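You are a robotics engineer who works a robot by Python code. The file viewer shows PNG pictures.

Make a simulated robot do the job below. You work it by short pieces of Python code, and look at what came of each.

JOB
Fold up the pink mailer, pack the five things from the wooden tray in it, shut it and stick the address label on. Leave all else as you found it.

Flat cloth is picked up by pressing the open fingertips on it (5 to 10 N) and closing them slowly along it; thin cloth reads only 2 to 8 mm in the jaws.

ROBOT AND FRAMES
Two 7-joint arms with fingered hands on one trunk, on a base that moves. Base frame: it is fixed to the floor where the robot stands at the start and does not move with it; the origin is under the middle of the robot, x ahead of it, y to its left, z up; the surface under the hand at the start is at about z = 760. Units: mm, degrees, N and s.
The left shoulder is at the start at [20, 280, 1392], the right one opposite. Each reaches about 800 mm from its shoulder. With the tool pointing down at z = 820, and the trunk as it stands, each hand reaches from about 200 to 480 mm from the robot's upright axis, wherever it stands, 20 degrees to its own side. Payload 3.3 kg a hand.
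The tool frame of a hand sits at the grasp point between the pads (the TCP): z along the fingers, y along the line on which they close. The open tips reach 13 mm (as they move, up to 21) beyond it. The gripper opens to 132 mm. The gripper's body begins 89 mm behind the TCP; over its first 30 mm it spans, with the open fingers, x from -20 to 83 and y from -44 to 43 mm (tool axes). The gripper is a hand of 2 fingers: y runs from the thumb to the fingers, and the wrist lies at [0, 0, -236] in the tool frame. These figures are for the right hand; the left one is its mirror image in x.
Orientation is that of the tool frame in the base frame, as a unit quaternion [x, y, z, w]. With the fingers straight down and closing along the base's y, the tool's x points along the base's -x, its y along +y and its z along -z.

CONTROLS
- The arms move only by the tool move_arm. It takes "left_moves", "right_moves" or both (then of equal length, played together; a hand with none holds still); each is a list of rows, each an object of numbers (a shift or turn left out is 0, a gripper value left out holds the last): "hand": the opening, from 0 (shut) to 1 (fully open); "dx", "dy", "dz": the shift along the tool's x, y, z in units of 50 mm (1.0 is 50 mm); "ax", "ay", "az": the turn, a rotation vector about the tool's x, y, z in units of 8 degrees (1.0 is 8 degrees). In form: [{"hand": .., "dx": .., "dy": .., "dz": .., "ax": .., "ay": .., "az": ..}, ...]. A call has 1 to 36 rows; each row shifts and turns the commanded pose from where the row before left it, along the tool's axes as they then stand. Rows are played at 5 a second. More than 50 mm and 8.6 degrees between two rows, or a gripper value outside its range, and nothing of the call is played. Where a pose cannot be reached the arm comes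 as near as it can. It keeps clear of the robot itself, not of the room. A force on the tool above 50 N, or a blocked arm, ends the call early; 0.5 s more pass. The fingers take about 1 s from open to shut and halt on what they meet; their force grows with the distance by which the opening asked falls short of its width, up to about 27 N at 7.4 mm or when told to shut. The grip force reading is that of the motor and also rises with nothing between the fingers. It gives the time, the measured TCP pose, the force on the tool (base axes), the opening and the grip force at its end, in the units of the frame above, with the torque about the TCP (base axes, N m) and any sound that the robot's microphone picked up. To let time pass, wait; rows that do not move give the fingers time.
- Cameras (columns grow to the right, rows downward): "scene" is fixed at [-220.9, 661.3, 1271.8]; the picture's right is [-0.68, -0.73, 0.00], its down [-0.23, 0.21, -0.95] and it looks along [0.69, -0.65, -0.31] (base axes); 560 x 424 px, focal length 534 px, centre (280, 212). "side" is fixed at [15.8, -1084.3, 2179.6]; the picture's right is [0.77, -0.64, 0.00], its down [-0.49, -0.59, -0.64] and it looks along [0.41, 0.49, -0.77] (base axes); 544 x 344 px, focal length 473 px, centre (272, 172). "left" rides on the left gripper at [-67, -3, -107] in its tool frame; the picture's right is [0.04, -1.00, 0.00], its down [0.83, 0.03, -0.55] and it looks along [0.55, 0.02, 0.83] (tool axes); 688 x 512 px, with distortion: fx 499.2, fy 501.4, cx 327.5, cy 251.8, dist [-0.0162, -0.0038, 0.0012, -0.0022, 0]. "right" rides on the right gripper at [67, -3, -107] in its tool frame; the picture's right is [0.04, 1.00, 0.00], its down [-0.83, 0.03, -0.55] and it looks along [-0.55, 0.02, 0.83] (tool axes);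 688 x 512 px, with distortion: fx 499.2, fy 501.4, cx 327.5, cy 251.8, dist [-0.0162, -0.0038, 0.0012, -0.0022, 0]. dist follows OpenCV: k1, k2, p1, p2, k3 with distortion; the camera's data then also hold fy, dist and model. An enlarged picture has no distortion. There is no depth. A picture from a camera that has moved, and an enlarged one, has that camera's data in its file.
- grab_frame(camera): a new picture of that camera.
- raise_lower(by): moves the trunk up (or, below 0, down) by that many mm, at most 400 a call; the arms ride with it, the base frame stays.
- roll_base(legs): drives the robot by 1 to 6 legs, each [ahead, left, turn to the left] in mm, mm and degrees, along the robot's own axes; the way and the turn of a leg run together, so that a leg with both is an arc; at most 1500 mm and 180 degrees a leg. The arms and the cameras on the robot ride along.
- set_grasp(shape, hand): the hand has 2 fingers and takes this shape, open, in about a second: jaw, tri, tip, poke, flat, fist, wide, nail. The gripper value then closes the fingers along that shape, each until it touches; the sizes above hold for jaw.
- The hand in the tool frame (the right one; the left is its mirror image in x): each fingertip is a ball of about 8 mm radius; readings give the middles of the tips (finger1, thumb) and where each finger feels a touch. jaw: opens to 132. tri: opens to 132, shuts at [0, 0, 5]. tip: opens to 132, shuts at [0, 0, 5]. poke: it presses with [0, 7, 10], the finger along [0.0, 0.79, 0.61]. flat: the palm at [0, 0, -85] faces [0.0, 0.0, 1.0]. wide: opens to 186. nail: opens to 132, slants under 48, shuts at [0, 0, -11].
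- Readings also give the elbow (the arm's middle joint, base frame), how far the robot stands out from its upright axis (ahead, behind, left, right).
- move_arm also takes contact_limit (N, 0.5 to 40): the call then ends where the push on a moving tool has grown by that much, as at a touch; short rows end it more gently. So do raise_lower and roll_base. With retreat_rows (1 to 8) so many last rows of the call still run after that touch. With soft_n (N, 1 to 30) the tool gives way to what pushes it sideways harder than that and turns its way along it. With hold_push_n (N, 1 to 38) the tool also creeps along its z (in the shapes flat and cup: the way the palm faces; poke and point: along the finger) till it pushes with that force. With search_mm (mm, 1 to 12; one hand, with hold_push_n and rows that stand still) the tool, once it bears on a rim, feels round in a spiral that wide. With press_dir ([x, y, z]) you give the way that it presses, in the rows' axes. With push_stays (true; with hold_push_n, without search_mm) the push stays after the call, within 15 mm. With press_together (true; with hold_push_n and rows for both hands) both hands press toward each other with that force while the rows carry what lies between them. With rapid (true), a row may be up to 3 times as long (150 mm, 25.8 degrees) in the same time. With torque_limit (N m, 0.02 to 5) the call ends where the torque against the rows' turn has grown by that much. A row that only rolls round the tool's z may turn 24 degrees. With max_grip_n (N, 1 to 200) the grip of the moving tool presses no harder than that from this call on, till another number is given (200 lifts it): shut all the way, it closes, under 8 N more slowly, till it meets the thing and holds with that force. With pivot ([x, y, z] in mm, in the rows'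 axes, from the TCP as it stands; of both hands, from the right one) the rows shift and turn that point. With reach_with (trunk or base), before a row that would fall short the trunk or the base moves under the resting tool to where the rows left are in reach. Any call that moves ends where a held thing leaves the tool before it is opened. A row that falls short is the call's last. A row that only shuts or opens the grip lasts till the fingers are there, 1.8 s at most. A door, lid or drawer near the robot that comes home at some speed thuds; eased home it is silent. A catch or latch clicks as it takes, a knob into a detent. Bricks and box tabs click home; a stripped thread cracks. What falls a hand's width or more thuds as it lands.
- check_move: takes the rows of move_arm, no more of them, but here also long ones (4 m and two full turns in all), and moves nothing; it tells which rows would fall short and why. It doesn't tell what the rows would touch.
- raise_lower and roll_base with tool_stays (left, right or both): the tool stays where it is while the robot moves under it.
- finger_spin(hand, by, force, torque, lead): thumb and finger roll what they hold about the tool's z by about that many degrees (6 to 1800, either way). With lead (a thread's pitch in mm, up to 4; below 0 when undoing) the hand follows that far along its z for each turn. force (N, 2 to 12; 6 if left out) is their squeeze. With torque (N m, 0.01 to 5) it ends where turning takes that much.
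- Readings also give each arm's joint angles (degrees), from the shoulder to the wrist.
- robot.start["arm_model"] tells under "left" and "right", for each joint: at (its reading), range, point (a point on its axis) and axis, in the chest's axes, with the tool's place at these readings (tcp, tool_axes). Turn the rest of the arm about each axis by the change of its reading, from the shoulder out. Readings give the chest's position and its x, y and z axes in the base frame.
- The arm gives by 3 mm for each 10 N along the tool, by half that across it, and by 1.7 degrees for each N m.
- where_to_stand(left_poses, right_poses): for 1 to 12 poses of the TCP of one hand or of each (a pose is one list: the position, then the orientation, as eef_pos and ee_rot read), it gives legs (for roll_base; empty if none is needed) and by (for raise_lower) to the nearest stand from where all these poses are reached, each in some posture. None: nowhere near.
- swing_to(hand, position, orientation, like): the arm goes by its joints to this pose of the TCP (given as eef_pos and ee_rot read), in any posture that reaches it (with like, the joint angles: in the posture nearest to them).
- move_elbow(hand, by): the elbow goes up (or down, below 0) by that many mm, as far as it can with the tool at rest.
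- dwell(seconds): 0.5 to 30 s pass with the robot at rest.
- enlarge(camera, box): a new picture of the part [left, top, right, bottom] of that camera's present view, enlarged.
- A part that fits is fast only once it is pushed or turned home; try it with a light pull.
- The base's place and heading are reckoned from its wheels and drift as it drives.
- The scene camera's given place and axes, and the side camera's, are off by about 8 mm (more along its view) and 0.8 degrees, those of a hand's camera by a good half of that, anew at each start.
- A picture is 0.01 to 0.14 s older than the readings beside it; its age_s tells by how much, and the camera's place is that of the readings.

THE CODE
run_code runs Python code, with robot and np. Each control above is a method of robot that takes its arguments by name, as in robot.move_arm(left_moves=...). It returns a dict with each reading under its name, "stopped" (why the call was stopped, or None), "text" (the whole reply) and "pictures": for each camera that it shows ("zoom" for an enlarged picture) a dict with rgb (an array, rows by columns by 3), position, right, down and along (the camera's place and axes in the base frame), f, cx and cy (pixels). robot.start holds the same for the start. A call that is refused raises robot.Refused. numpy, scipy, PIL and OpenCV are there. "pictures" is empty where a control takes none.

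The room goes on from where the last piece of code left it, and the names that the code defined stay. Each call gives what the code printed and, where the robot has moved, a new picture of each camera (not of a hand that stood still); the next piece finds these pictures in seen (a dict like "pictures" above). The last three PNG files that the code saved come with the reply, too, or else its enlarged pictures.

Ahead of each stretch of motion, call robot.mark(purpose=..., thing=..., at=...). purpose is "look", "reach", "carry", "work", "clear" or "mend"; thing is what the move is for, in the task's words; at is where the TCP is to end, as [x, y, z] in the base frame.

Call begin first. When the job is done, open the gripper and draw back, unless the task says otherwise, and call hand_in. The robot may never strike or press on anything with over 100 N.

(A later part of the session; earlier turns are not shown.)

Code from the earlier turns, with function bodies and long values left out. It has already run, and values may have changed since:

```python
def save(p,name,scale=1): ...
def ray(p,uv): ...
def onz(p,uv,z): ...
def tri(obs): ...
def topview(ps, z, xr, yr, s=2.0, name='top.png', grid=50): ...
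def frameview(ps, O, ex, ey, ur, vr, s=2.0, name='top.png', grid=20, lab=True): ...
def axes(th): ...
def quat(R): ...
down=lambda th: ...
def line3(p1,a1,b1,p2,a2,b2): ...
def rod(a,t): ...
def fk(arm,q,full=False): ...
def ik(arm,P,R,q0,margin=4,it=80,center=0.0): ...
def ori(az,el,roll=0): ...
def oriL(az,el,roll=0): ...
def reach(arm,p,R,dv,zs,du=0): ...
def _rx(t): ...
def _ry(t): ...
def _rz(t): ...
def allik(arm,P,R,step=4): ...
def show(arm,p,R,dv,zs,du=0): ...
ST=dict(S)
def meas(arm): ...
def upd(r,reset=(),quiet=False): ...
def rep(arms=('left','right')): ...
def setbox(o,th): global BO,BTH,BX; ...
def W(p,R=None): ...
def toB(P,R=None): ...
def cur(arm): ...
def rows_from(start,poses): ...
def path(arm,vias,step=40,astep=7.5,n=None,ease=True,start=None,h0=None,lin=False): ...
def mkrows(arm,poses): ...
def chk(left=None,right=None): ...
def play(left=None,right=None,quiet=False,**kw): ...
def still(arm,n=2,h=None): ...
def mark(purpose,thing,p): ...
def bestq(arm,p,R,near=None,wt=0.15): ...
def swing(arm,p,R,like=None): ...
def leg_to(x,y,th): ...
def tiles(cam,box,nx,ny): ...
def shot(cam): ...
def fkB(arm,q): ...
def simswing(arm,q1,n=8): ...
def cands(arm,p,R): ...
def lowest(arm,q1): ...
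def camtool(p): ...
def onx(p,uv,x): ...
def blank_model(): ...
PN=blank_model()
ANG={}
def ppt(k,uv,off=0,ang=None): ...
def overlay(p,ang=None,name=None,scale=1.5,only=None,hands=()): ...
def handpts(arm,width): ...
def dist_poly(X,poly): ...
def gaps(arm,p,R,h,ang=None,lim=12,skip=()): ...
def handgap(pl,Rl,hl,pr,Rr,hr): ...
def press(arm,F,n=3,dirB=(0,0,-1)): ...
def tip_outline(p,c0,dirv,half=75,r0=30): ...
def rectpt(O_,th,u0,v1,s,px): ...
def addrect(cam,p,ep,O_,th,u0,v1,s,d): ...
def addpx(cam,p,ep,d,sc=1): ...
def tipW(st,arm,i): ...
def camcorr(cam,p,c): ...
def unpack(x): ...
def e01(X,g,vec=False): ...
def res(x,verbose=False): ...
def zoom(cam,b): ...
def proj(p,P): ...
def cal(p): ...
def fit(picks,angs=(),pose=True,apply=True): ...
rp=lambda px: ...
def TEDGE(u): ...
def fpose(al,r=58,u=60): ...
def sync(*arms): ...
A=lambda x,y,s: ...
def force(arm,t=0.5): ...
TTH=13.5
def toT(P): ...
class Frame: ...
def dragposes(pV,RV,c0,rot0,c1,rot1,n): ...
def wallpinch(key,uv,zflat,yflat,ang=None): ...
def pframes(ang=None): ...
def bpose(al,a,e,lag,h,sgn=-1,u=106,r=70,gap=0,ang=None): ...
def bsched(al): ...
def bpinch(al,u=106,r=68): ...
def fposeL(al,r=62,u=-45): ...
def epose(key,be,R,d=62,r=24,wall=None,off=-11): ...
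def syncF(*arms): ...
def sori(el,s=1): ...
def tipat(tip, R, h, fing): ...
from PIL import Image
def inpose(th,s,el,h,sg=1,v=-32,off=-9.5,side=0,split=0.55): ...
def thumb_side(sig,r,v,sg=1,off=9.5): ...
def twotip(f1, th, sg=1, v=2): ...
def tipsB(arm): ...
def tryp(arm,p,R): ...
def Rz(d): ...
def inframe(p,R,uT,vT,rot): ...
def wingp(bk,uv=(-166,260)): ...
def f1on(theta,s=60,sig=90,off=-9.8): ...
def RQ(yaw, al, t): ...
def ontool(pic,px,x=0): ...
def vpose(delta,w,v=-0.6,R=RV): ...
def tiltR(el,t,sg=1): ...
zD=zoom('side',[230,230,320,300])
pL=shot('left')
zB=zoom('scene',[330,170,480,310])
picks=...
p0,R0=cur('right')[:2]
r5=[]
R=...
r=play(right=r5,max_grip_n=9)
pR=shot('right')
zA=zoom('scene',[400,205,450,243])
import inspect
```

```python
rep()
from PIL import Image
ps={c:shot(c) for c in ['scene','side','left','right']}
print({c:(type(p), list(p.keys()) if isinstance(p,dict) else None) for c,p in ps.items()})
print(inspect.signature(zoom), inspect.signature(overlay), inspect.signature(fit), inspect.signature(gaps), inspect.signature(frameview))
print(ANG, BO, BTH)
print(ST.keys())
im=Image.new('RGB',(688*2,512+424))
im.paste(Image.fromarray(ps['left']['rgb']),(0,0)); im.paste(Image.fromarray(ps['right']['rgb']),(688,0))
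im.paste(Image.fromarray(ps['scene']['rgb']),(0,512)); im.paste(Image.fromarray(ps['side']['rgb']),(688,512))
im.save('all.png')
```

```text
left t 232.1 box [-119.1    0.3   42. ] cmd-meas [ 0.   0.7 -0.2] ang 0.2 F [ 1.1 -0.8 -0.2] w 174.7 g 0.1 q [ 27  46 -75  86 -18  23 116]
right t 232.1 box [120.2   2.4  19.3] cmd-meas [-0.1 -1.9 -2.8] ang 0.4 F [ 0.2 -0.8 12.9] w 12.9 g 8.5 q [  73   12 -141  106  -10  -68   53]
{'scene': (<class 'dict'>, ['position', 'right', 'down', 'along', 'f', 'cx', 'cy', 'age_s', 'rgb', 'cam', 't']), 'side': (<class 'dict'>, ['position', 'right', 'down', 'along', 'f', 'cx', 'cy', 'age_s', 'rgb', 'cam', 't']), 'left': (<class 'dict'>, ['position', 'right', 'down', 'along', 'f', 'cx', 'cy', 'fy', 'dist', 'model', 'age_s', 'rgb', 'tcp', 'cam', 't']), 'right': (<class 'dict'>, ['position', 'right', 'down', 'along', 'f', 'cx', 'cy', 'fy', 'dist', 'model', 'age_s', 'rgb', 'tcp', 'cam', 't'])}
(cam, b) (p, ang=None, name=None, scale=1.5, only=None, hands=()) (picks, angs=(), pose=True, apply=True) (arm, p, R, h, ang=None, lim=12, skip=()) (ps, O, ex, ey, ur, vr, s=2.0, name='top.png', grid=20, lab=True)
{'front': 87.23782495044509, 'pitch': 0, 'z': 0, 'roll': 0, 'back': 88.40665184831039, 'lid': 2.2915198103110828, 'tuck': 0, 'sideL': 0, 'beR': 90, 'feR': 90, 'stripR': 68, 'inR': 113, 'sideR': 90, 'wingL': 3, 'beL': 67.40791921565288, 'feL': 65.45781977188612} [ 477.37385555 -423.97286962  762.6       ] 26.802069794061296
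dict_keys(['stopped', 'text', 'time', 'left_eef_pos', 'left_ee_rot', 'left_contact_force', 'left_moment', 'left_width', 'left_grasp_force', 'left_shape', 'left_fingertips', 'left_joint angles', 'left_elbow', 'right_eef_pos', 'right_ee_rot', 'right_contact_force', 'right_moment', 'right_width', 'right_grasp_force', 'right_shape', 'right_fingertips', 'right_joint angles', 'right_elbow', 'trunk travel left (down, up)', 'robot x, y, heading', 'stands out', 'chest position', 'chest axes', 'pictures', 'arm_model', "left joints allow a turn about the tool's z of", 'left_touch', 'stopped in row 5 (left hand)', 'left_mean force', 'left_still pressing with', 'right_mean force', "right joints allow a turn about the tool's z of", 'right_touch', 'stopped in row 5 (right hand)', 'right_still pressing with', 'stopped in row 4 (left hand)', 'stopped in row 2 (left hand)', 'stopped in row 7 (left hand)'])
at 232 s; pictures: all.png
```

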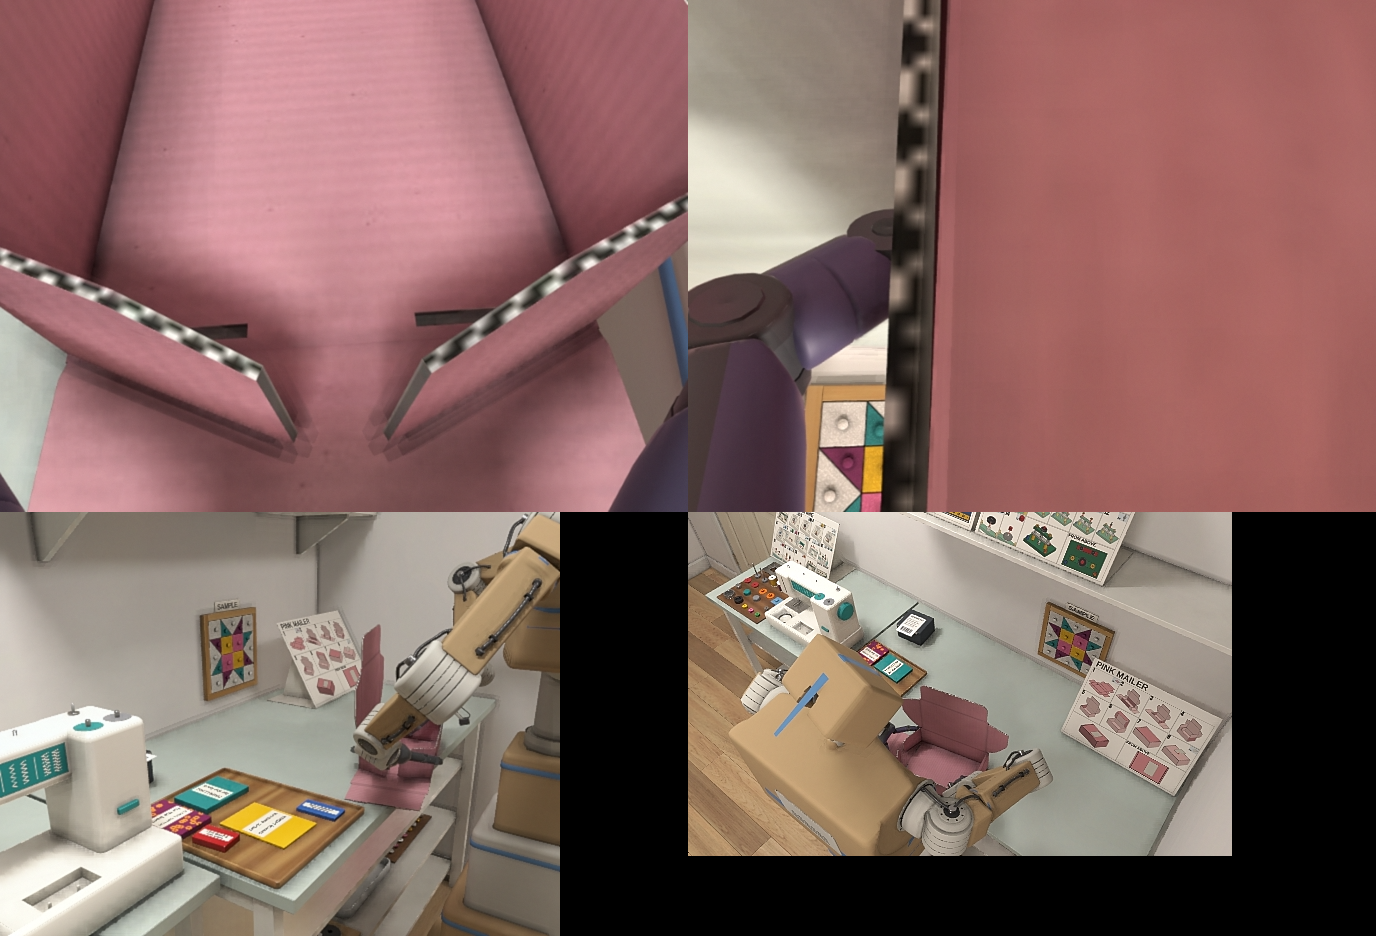

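```python
p,R=cur('right'); print(p, tipsB('right'))
R2=rod(np.array([1.,0,0]),np.radians(2.0))@R
tr=path('right',[(p+[0,0,-4.0],R2,0.0)],n=4)
print(chk(right=tr))
mark('work','pink mailer: right inner wall tabs into their slots',p+[0,0,-4])
r=play(right=tr+[tr[-1]]*2)
print(r['text']); print(tipsB('right'))
```

```text
[120.11367752   0.46158503  16.5       ] [array([114.1,   2.8,  19. ]), array([134.3,   5.5,  15.4])]
right_moves 4 every row is in reach
right fingertips at the last pose, as now bent (base frame): [[530.0, -525.0, 775.0], [541.0, -543.0, 772.0]]
None
right joints allow a turn about the tool's z of: [270.0, -220.0]
time: 233.4
left_eef_pos: [424.0, -317.1, 804.6]
left_ee_rot: [0.452, 0.708, -0.291, 0.458]
left_contact_force: [0.5, -0.4, 0.3]
left_mean force: [-0.07, -0.45, 0.29]
left_moment: [-0.01, 0.01, -0.03]
left_width: 174.7
left_grasp_force: 0.0
left_shape: wide
left_fingertips: [[-0.1, 95.8, -7.9], [0.2, -95.1, -8.0]]
left_joint angles: [27.3, 46.0, -74.7, 86.3, -17.8, 23.1, 116.3]
left_elbow: [155.5, -14.4, 1076.1]
right_eef_pos: [532.7, -531.0, 781.4]
right_ee_rot: [-0.206, 0.911, 0.097, 0.343]
right_contact_force: [-0.1, 1.3, 20.5]
right_mean force: [0.79, 1.7, 21.4]
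right_moment: [-0.7, 1.01, -0.15]
right_width: 12.8
right_grasp_force: 9.2
right_shape: jaw
right_fingertips: [[-0.5, 6.8, 2.0], [-0.1, -14.9, 3.8]]
right_touch: [[0.4, 1.0, 1.5], [-0.4, -7.7, 3.7]]
right_joint angles: [71.8, 12.4, -142.1, 105.7, -5.3, -68.7, 49.3]
right_elbow: [505.7, -748.7, 1157.9]
right joints allow a turn about the tool's z of: [270.0, -220.0]
trunk travel left (down, up): [-552.0, 208.0]
robot x, y, heading: [152.1, -506.0, 14.5]
stands out: [416.0, 284.0, 543.0, 389.0]
chest position: [153.0, -499.8, 1270.5]
chest axes: [[0.9687, 0.2479, -0.0121], [-0.2479, 0.9688, -0.0016], [0.0114, 0.0046, 0.9999]]
[array([113.7,   2.9,  17.9]), array([135.3,   3.6,  15.5])]
at 233 s; pictures: scene, side
```

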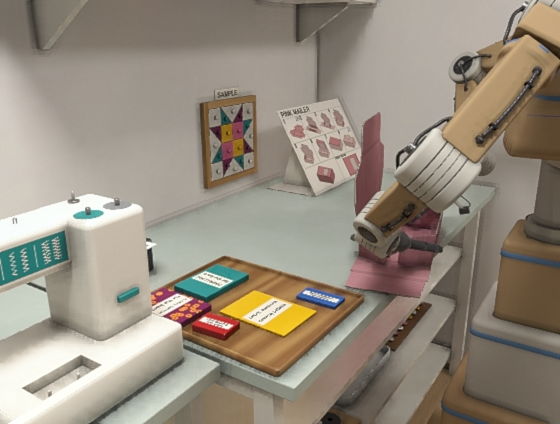

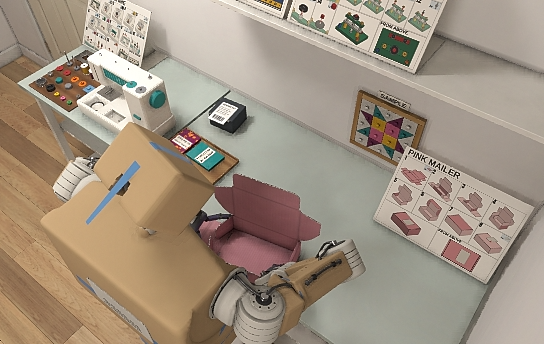

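```python
p,R=cur('right')
R2=rod(np.array([1.,0,0]),np.radians(1.5))@R
tr=path('right',[(p+[0,0,-3.5],R2,0.0)],n=3)
r=play(right=tr+[tr[-1]]*2)
print([l for l in r['text'].split('\n') if any(k in l for k in ['sound','click','right_mean','right_mom','right_touch','heard'])]); print(tipsB('right')); rep()
```

```text
right joints allow a turn about the tool's z of: [270.0, -210.0]|heard: click, click
['right_mean force: [2.22, 2.81, 26.69]', 'right_moment: [-1.01, 1.55, -0.19]', 'right_touch: [[-0.2, 2.6, 3.1], [-0.3, -8.1, 2.7]]', 'heard: click, click']
[array([114.8,   3.1,  16.6]), array([135.9,   3. ,  15.6])]
left t 234.5 box [-119.5    0.6   42. ] cmd-meas [ 0.3  0.4 -0.2] ang 0.2 F [ 0.1 -0.3 -0.1] w 174.7 g 0.1 q [ 27  46 -75  86 -18  23 116]
right t 234.5 box [122.3   1.1  18.2] cmd-meas [-2.2 -0.7 -9.2] ang 2.2 F [-1.5  3.7 25.7] w 12.5 g 9.4 q [  67   17 -139  106    7  -69   32]
at 235 s; pictures: scene, side
```

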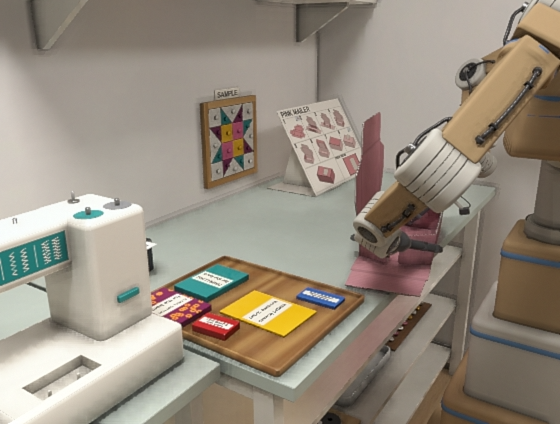

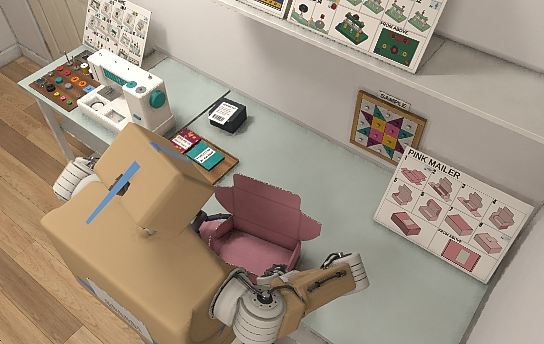

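```python
ANG.update(stripR=90,inR=90)
for k in PN: print(k, PN[k])
pl=shot('left')
overlay(pl,None,'ov.png',1.5)
z=zoom('left',[220,330,460,500])
Image.fromarray(z['rgb']).save('z.png')
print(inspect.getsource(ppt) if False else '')
```

```text
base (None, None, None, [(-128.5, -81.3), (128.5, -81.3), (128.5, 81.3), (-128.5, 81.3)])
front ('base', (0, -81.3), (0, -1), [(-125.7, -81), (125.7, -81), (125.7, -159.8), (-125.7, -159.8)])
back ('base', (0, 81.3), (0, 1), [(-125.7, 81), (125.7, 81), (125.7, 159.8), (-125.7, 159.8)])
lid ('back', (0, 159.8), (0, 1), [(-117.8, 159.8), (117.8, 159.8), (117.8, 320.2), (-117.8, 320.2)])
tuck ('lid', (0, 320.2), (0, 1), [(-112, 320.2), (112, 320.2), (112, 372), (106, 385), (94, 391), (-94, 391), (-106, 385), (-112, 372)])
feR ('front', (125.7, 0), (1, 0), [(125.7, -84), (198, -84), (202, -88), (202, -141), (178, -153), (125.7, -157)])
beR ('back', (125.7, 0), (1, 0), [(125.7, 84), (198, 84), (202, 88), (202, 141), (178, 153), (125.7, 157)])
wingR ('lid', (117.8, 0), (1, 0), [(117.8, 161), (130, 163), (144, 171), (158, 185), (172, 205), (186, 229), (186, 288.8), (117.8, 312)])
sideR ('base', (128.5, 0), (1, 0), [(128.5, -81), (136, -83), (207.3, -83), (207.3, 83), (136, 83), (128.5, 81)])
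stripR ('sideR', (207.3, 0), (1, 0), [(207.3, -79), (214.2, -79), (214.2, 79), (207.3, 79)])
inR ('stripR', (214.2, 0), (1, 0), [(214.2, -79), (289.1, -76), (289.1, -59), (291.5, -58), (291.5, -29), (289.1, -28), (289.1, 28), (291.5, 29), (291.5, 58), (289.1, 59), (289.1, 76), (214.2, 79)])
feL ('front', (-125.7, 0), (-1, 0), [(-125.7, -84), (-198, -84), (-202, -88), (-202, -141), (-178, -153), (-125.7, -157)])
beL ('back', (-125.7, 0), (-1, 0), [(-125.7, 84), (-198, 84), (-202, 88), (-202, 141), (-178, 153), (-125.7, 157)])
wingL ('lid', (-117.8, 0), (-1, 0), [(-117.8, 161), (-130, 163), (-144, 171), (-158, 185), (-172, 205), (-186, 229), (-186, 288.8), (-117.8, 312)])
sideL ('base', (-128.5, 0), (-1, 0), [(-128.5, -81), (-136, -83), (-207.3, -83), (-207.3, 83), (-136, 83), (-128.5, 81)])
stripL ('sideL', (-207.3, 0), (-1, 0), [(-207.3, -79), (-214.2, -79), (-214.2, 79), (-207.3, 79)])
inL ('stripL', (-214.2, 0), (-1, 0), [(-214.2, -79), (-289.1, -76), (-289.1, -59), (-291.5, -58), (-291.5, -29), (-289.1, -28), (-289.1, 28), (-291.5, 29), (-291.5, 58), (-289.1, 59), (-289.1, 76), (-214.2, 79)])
at 235 s; pictures: ov.png, z.png
```

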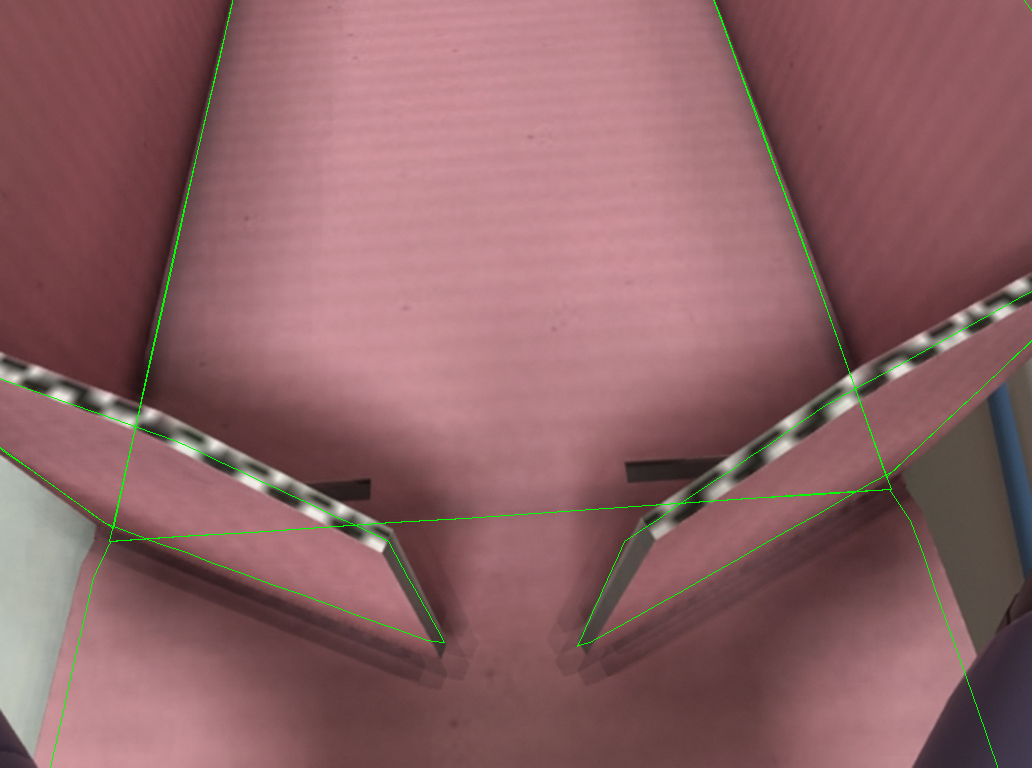

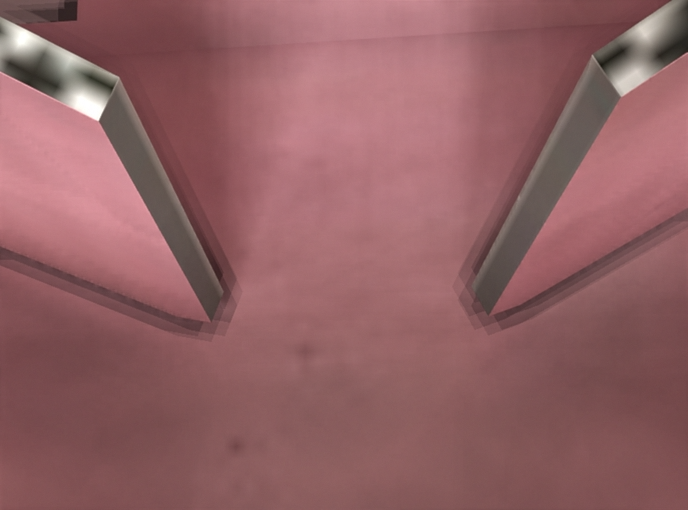

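```python
import types
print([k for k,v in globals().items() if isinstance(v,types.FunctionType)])
p,R=cur('right'); print(p)
v=[(np.array([121.5,1,21.]),tiltR(88,42),0.0),(np.array([122,1,23.]),tiltR(88,41),0.25)]
tr=path('right',v[:1],n=2)+path('right',v[1:],n=3,start=(v[0][0],v[0][1]),h0=0.0)
tr+=path('right',[(np.array([122,0,80.]),tiltR(88,34),0.3),(np.array([100,0,118.]),tiltR(87,28),0.45)],start=(v[1][0],v[1][1]),h0=0.25,step=35)
for q in tr: print(np.round(q[0],1),round(q[2],2), gaps('right',q[0],q[1],q[2],lim=6))
chk(right=tr)
```

```text
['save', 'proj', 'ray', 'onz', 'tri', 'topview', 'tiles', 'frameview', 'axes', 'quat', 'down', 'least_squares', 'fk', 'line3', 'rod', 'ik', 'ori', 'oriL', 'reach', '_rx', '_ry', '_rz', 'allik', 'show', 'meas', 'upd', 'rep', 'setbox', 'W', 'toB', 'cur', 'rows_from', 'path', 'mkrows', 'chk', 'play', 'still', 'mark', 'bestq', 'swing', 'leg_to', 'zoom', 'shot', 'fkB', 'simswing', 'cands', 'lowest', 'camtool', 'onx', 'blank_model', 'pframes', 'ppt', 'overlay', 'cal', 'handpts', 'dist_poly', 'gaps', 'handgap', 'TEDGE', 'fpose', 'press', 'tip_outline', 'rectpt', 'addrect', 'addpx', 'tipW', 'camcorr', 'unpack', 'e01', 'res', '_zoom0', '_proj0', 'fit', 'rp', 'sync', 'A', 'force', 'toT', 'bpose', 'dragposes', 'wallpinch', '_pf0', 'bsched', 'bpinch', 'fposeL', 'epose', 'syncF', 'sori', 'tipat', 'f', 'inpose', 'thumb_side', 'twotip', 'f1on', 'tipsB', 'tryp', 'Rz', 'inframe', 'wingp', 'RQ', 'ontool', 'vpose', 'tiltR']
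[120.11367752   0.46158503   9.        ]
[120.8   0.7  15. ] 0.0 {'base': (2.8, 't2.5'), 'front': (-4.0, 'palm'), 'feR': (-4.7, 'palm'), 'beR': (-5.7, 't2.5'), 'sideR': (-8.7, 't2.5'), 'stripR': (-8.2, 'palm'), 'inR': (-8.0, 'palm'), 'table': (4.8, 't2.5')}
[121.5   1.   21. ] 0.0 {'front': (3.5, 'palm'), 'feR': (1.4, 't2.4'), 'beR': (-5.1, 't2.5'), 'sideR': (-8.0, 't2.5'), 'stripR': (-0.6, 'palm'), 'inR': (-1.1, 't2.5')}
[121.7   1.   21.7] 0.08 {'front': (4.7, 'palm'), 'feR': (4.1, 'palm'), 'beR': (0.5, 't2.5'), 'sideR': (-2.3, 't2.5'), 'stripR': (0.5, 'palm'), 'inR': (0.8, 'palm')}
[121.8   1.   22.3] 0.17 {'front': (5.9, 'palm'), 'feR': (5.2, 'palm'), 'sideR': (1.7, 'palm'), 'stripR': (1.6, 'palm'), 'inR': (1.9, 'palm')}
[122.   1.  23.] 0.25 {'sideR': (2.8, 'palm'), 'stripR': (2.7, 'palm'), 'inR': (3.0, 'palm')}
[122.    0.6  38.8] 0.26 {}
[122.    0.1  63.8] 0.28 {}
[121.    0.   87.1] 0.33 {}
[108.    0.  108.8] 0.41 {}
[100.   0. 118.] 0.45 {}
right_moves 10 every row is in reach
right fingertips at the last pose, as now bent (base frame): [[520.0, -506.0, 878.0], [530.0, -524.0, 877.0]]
at 235 s; pictures: scene, side
```

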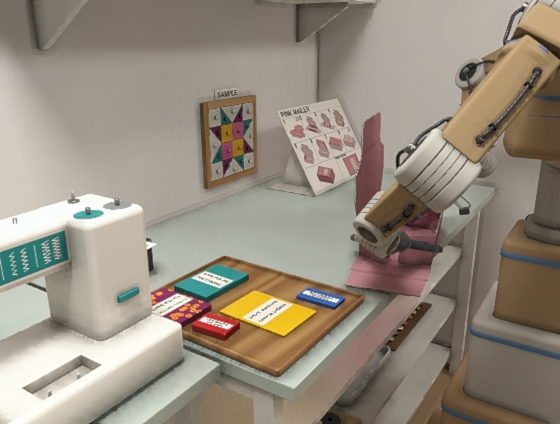

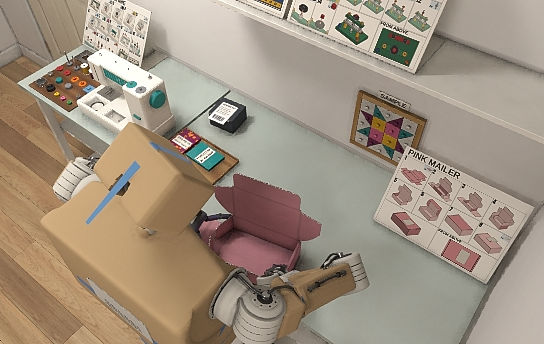

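```python
tr=[(np.array([121,0.5,13.]),tiltR(88,44),0.08),(np.array([122,0.8,16.5]),tiltR(88,43.3),0.17),(np.array([123,1,20.]),tiltR(88,42.3),0.25),(np.array([123.5,1,26.]),tiltR(88,41),0.27)]
tr+=path('right',[(np.array([123,0,80.]),tiltR(88,34),0.3),(np.array([100,0,118.]),tiltR(87,28),0.45)],start=(tr[-1][0],tr[-1][1]),h0=0.27,step=35)
mark('clear','pink mailer: right wall',np.array([100,0,118.]))
r=play(right=tr); rep()
pl=shot('left'); overlay(pl,None,'ovl.png',1.5)
pr=shot('right'); overlay(pr,None,'ovr.png',1.5)
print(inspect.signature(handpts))
for h in (0,0.3,0.6,0.9):
    o=handpts('right',np.zeros(3),np.eye(3),h)
    print(h,[(x[0],np.round(x[1],0).tolist(),x[2]) if isinstance(x[0],str) else (np.round(x[0],0).tolist(),x[1:]) for x in o][:14])
```

```text
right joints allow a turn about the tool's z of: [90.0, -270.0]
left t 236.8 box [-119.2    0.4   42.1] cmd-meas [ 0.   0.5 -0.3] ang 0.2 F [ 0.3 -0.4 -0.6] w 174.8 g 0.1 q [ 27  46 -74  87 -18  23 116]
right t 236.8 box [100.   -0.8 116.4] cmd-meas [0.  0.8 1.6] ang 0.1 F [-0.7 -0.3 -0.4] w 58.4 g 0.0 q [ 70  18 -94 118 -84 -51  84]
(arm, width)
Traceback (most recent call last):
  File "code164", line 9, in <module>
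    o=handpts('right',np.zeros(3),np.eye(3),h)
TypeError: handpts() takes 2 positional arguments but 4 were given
at 237 s; pictures: scene, right, side, ovl.png, ovr.png
```

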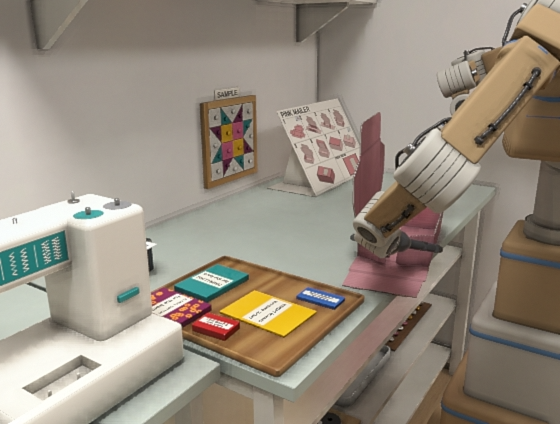

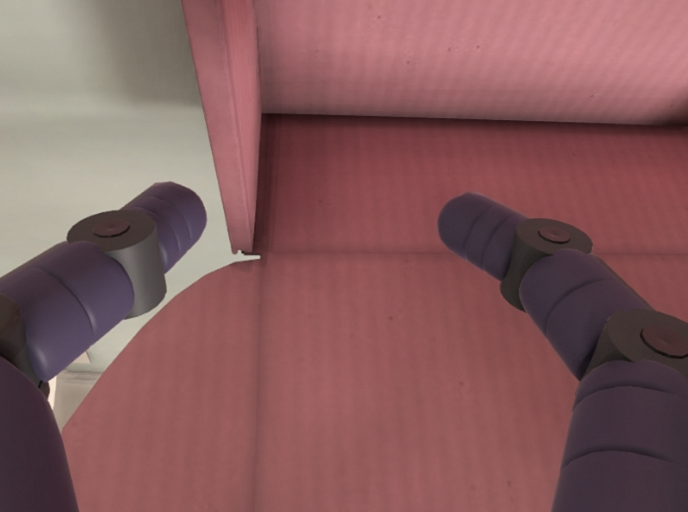

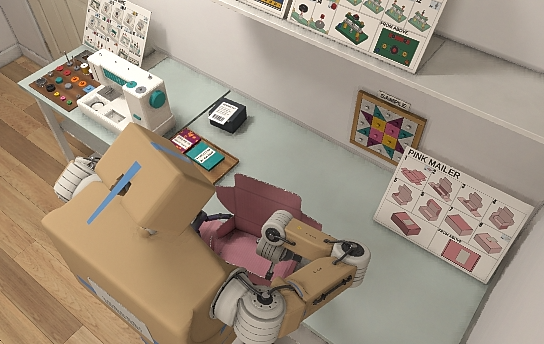

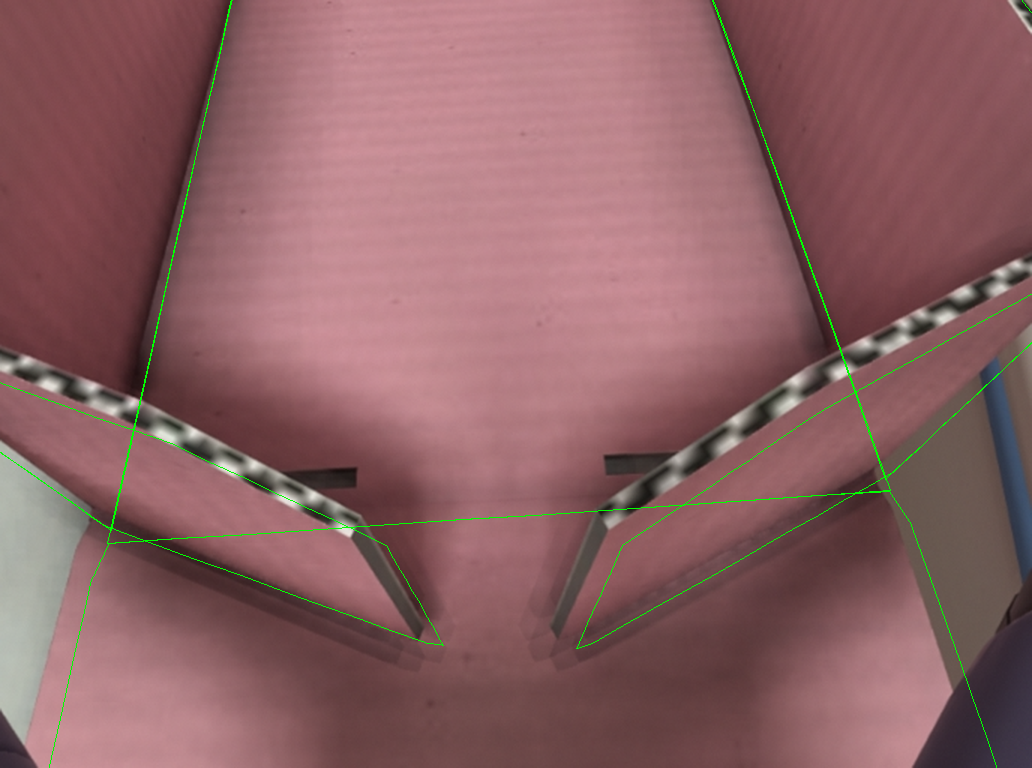

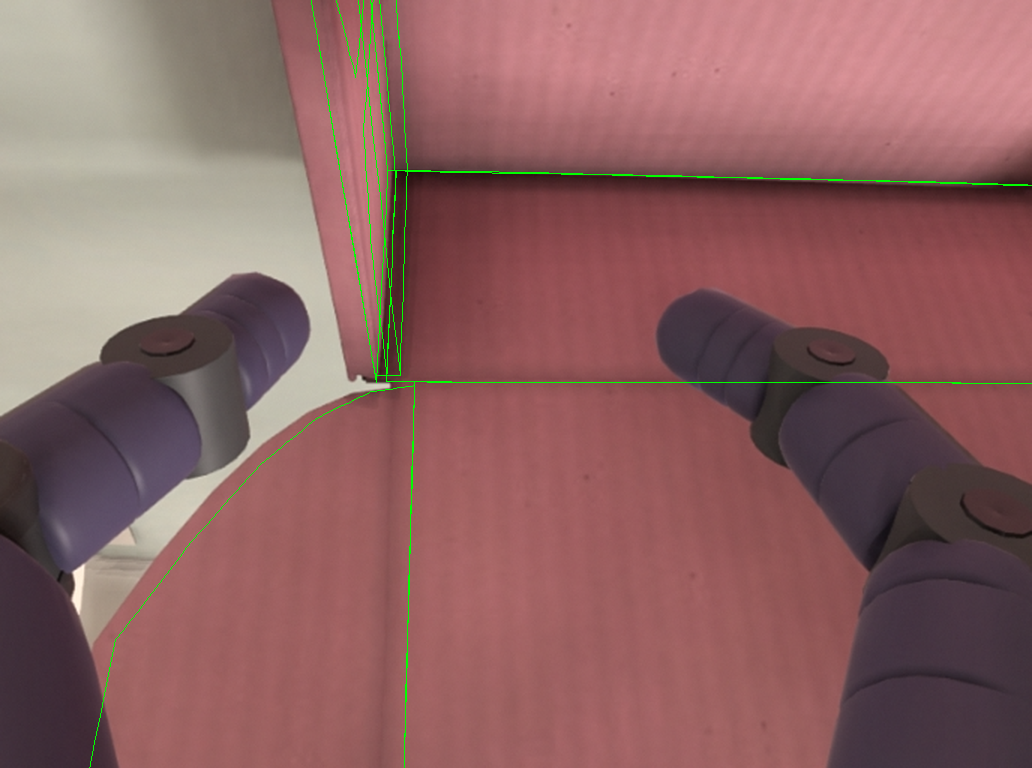

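```python
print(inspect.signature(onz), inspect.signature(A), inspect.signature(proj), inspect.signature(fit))
def onB(pic,px,w=0.0): return np.round(toB(onz(pic,px,762.6+w)),1)
try:
    for px in [(356,477),(605,464),(92,515),(880,478)]: print(px,onB(pl,np.array(px)/1.5))
    for px in [(370,489),(626,471)]: print('old',px,onB(ps['left'],np.array(px)/1.5))
except Exception as e: print(e)
o=handpts('right',80)
print(type(o),len(o)); print(o if not isinstance(o,tuple) else [x[:60] for x in o])
```

```text
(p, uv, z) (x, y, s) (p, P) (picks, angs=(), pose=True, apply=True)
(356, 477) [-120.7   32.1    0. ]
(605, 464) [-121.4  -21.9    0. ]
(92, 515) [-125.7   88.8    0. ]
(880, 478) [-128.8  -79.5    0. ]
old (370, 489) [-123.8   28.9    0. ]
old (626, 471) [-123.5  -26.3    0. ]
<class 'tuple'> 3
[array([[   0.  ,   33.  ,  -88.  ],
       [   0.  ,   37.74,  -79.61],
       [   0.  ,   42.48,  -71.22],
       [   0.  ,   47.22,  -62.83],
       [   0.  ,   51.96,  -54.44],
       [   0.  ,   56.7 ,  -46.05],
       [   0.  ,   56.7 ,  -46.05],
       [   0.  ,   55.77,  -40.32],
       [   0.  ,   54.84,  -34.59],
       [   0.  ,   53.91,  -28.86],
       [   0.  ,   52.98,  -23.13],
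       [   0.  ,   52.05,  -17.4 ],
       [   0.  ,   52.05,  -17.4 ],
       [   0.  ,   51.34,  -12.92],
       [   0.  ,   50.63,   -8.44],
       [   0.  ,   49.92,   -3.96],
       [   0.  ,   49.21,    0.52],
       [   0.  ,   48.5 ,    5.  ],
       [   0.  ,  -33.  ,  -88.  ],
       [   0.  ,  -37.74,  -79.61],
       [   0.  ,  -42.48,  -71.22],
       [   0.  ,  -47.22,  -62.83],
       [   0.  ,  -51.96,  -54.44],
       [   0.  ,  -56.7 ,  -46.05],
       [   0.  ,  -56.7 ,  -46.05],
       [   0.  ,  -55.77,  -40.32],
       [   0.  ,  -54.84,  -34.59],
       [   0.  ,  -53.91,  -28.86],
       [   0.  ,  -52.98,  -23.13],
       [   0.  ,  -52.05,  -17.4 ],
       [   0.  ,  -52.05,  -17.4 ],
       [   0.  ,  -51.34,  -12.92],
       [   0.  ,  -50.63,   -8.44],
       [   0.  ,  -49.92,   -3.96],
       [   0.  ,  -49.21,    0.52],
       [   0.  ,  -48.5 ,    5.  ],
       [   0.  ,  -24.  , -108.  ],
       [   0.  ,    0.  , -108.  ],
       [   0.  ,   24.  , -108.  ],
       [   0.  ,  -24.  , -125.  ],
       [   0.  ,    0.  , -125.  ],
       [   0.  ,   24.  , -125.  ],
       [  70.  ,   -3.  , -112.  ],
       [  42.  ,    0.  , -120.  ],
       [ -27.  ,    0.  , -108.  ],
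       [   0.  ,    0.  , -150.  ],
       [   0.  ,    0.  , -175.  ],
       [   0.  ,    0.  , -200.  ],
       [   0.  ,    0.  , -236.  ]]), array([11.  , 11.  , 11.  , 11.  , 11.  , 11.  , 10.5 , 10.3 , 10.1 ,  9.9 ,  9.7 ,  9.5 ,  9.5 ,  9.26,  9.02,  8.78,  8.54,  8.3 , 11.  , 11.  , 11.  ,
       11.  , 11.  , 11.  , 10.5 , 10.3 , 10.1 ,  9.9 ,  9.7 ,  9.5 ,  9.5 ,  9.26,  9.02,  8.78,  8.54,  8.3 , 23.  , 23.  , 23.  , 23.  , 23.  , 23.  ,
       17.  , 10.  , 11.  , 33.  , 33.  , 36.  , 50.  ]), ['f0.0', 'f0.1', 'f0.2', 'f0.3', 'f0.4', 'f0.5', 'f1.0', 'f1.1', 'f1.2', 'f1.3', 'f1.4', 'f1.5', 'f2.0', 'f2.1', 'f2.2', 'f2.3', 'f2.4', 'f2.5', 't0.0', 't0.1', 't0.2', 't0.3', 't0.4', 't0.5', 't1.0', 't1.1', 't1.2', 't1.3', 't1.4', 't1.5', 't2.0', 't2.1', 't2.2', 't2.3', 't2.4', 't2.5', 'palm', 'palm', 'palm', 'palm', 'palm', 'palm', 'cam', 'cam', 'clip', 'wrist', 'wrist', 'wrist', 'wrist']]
at 237 s; pictures: none, as the robot has not moved
```

```python
picks=[(pl,A(356,477,1.5),'base',(-121.9,27.6)),(pl,A(605,464,1.5),'base',(-121.9,-27.6)),
 (pl,A(356,525,1.5),'beL',(-202,141)),(pl,A(604,520,1.5),'feL',(-202,-141)),
 (pl,A(420,635,1.5),'beL',(-202,86)),(pl,A(556,632,1.5),'feL',(-202,-86)),
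 (pr,A(393,171,1.5),'base',(120.7,80.4)),(pr,A(390,384,1.5),'lid',(117.8,160.5))]
fit(picks,angs=('beL','feL','front','back'),pose=True,apply=True)
print(ANG,BO,BTH); rep()
overlay(pl,None,'ovl.png',1.5)
for e in ('feL','beL'):
    s=-1 if e=='feL' else 1
    print(e,[np.round(ppt(e,(x,s*y),0,ANG),1) for x,y in [(-202,86),(-202,141),(-178,153)]])
```

```text
shift [ 4.5  1.5 -0.9] {'beL': 65.2, 'feL': 63.6, 'front': 86.0, 'back': 88.8} res [1.2 1.2 0.3 0.2 0.3 0.2 0.2 1.4]
{'front': 86.04618794657912, 'pitch': 0, 'z': 0, 'roll': 0, 'back': 88.84447437755327, 'lid': 2.2915198103110828, 'tuck': 0, 'sideL': 0, 'beR': 90, 'feR': 90, 'stripR': 90, 'inR': 90, 'sideR': 90, 'wingL': 3, 'beL': 65.1789944055324, 'feL': 63.597669176585406} [ 480.74503853 -427.30951726  762.6       ] 25.935972467296995
left t 236.8 box [-123.7   -3.    42.1] cmd-meas [ 0.   0.5 -0.3] ang 0.2 F [ 0.3 -0.4 -0.6] w 174.8 g 0.1 q [ 27  46 -74  87 -18  23 116]
right t 236.8 box [ 95.5  -0.9 116.4] cmd-meas [0.  0.8 1.6] ang 0.1 F [-0.7 -0.3 -0.4] w 58.4 g 0.0 q [ 70  18 -94 118 -84 -51  84]
feL [array([-159.6,  -13.4,    8.4]), array([-159.6,  -17.2,   63.3]), array([-149. ,  -39.5,   73.8])]
beL [array([-157.7,   12.2,    5.1]), array([-157.7,   13.3,   60.1]), array([-147.7,   35.3,   71.6])]
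at 237 s; pictures: ovl.png
```

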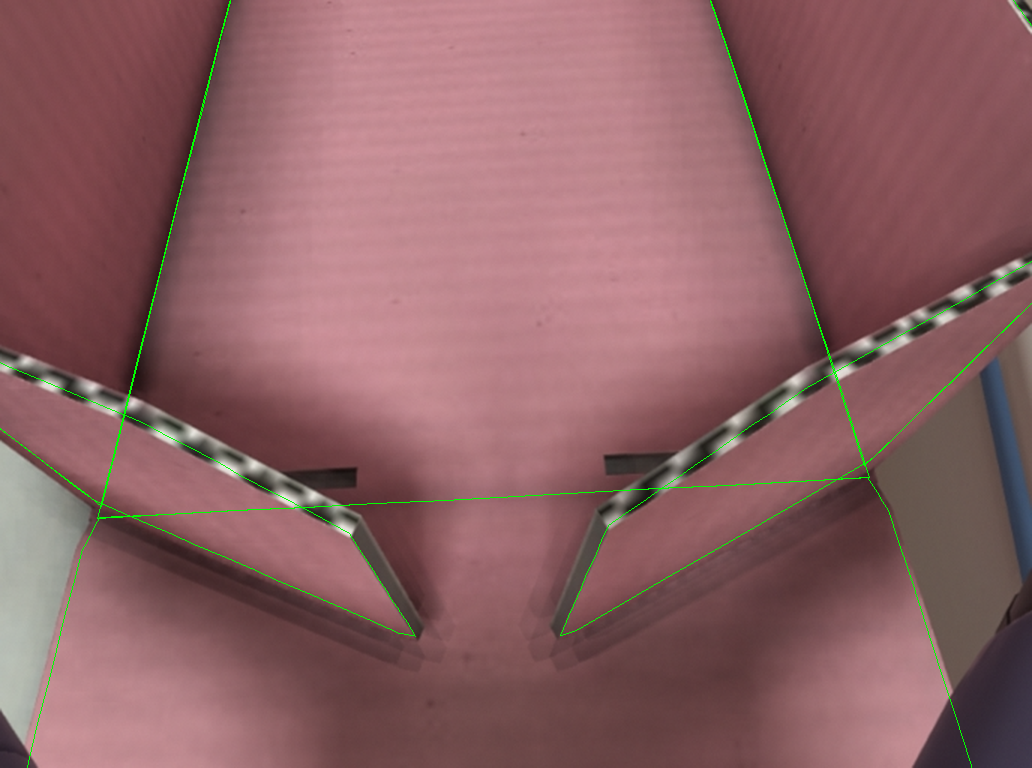

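```python
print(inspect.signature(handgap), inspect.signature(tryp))
RH=tiltR(80,18); TH0=np.array([-30,10.0,8.0])
def hook(L,dw=0.0,R=RH):
    h=(L-16.6)/132; p=tipat(TH0+[0,0,dw],R,h,-1); return p,R,h
for L in (148.6,100,118):
    p,R,h=hook(L); print(L,np.round(p,1),round(h,2),'f1',np.round(p+R@[0,8.3+66*h,5],1),gaps('right',p,R,h,lim=14))
pe,Re,he=hook(148.6,6)
trR=path('right',[(pe+[35,-6,105],tiltR(82,20),0.9),(pe+[0,0,60],RH,1.0),(pe,RH,1.0)],step=42)
pL,RL=cur('left'); print(pL)
trL=path('left',[(np.array([-178,-1.5,46.]),oriL(-90,24),0.935)],n=4)
trL+= [trL[-1]]*(len(trR)-len(trL))
for q in trR: print(np.round(q[0],0),round(q[2],2),gaps('right',*q,lim=10))
chk(left=trL,right=trR)
Lq=(np.array([-128,-1.5,42.]),oriL(-90,24),0.38)
an=dict(ANG,feL=103,beL=103)
print(gaps('left',*Lq,ang=an,lim=14))
try: print(handgap(Lq,hook(148.6)))
except Exception as e: print(e)
z=zoom('scene',[330,100,450,310]); overlay(z,None,'z.png',1.0)
```

```text
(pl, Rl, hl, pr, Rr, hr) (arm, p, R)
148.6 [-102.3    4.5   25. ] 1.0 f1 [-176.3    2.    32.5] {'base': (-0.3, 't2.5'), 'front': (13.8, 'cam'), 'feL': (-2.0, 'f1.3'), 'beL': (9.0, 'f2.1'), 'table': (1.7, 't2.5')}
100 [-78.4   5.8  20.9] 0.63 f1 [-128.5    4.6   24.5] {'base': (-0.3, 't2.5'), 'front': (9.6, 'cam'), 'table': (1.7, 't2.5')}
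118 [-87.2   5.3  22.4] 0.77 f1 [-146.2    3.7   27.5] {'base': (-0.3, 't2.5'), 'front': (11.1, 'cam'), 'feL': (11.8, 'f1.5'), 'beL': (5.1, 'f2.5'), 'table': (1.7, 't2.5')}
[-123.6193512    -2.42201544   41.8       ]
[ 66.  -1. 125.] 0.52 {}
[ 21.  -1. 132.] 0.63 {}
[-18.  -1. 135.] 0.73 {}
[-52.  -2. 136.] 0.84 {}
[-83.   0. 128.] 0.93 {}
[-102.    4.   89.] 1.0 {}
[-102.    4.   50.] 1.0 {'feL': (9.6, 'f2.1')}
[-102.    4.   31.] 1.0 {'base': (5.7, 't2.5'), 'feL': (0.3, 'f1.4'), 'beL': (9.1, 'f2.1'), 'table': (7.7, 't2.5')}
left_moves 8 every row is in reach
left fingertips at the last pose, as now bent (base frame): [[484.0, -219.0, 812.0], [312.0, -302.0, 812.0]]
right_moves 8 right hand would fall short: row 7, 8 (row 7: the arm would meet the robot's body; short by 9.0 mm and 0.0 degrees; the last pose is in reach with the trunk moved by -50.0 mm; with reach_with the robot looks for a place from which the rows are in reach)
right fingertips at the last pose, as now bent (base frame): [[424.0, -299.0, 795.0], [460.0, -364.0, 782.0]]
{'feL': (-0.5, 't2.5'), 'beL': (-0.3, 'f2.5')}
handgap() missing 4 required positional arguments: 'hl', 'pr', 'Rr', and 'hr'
at 237 s; pictures: scene, side, z.png
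```

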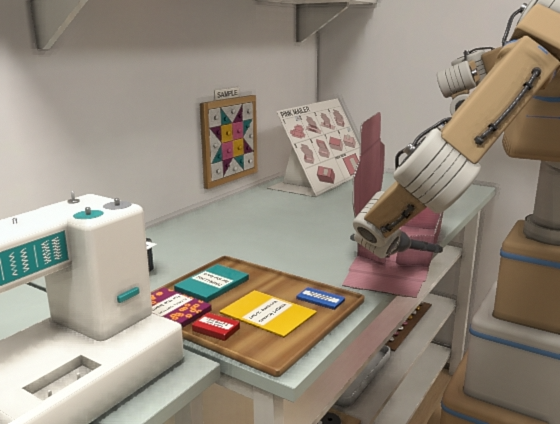

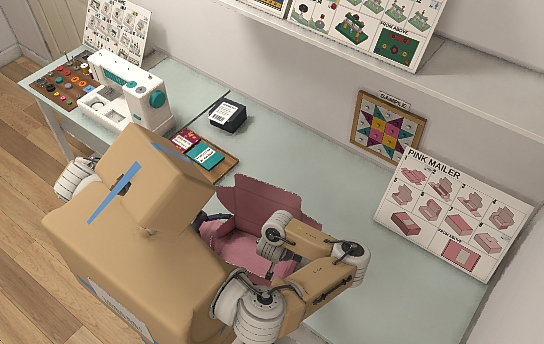

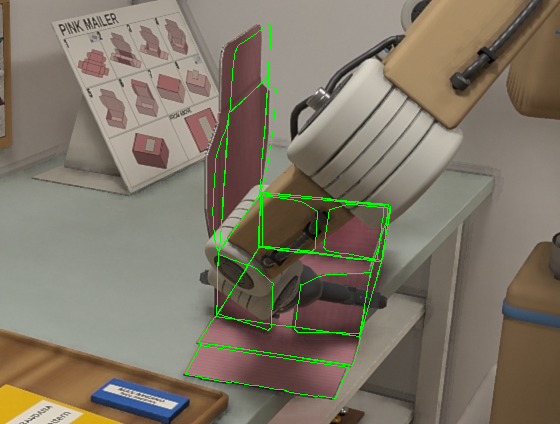

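```python
ANG.update(lid=-1.5,wingL=-3)
def plan(el,t,vt):
    global RH,TH0
    RH=tiltR(el,t); TH0=np.array([-28,vt,8.0])
    pe,Re,he=hook(148.6,6,RH)
    tr=path('right',[(pe+[35,-3,105],RH,0.9),(pe+[0,0,60],RH,1.0),(pe,RH,1.0)],step=42)
    ex=path('right',[hook(148.6,-4,RH),hook(102,-4,RH)],start=(pe,RH),h0=1.0,step=15)
    return tr,ex
for el,t,vt in [(80,14,8.5),(80,11,7),(77,14,9)]:
    tr,ex=plan(el,t,vt); print(el,t); chk(left=trL[:4]+[trL[3]]*(len(tr+ex)-4),right=tr+ex)
```

```text
80 14
left_moves 12 every row is in reach
left fingertips at the last pose, as now bent (base frame): [[484.0, -219.0, 812.0], [312.0, -302.0, 812.0]]
right_moves 12 right hand would fall short: row 7, 8 (row 7: the arm would meet the robot's body; short by 29.0 mm and 0.0 degrees; another posture of the arm reaches the last pose; with reach_with the robot looks for a place from which the rows are in reach)
right fingertips at the last pose, as now bent (base frame): [[435.0, -321.0, 781.0], [470.0, -387.0, 768.0]]
80 11
left_moves 12 every row is in reach
left fingertips at the last pose, as now bent (base frame): [[484.0, -219.0, 812.0], [312.0, -302.0, 812.0]]
right_moves 12 right hand would fall short: row 6, 8 (row 6: the arm would meet the robot's body; short by 13.0 mm and 0.0 degrees; another posture of the arm reaches the last pose; with reach_with the robot looks for a place from which the rows are in reach)
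right fingertips at the last pose, as now bent (base frame): [[435.0, -322.0, 781.0], [469.0, -387.0, 768.0]]
77 14
left_moves 12 every row is in reach
left fingertips at the last pose, as now bent (base frame): [[484.0, -219.0, 812.0], [312.0, -302.0, 812.0]]
right_moves 12 every row is in reach
right fingertips at the last pose, as now bent (base frame): [[435.0, -323.0, 785.0], [471.0, -387.0, 769.0]]
at 237 s; pictures: scene, side
```

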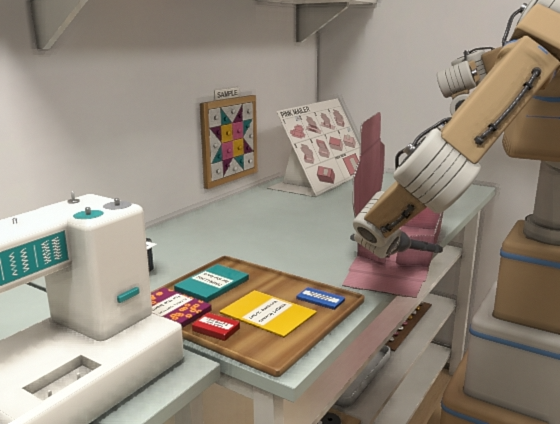

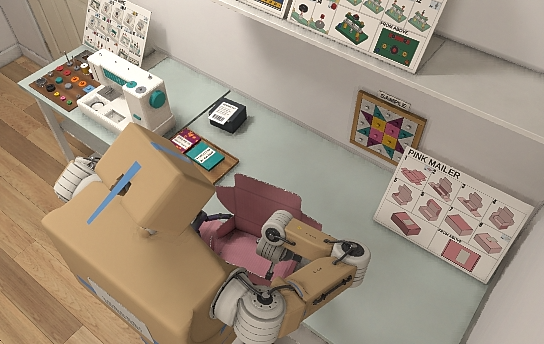

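```python
tr,ex=plan(75,15,10.0)
for q in tr+ex[-1:]: print(np.round(q[0],0),round(q[2],2),gaps('right',*q,lim=10), 'hg',handgap(*trL[3],*q))
print('U',handgap(*Lq,*hook(148.6,0,RH)), handgap(*Lq,*hook(104,0,RH)))
c=robot.check_move(**{'left_moves':mkrows('left',trL[:4]+[trL[3]]*(len(tr+ex)-4)),'right_moves':mkrows('right',tr+ex)}) if False else None
chk(left=trL[:4]+[trL[3]]*(len(tr+ex)-4),right=tr+ex)
```

```text
[ 67.  -0. 127.] 0.52 {} hg (207.7, 'f2.5', 'f2.5')
[ 23.   0. 137.] 0.63 {} hg (170.9, 'f2.5', 'f2.5')
[-16.   0. 141.] 0.74 {} hg (143.3, 't2.5', 'f2.5')
[-49.   1. 142.] 0.85 {} hg (113.7, 'cam', 'f2.5')
[-80.   2. 133.] 0.94 {} hg (77.9, 'cam', 'f2.5')
[-98.   4.  95.] 1.0 {} hg (67.2, 'f1.2', 'f2.5')
[-98.   4.  56.] 1.0 {} hg (51.6, 'f1.5', 'f2.5')
[-98.   4.  37.] 1.0 {'base': (5.7, 't2.5'), 'feL': (3.4, 'f2.1'), 'beL': (7.9, 'f2.3'), 'table': (7.7, 't2.5')} hg (49.5, 'f2.1', 'f2.5')
[-76.   5.  21.] 0.65 {'base': (-4.4, 't2.5'), 'table': (-2.4, 't2.5')} hg (65.2, 'f2.5', 'f2.5')
U (26.3, 't1.4', 'f1.4') (13.5, 'f2.5', 'f2.5')
left_moves 12 every row is in reach
left fingertips at the last pose, as now bent (base frame): [[484.0, -219.0, 812.0], [312.0, -302.0, 812.0]]
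right_moves 12 every row is in reach
right fingertips at the last pose, as now bent (base frame): [[435.0, -323.0, 788.0], [471.0, -386.0, 770.0]]
at 237 s; pictures: scene, side
```

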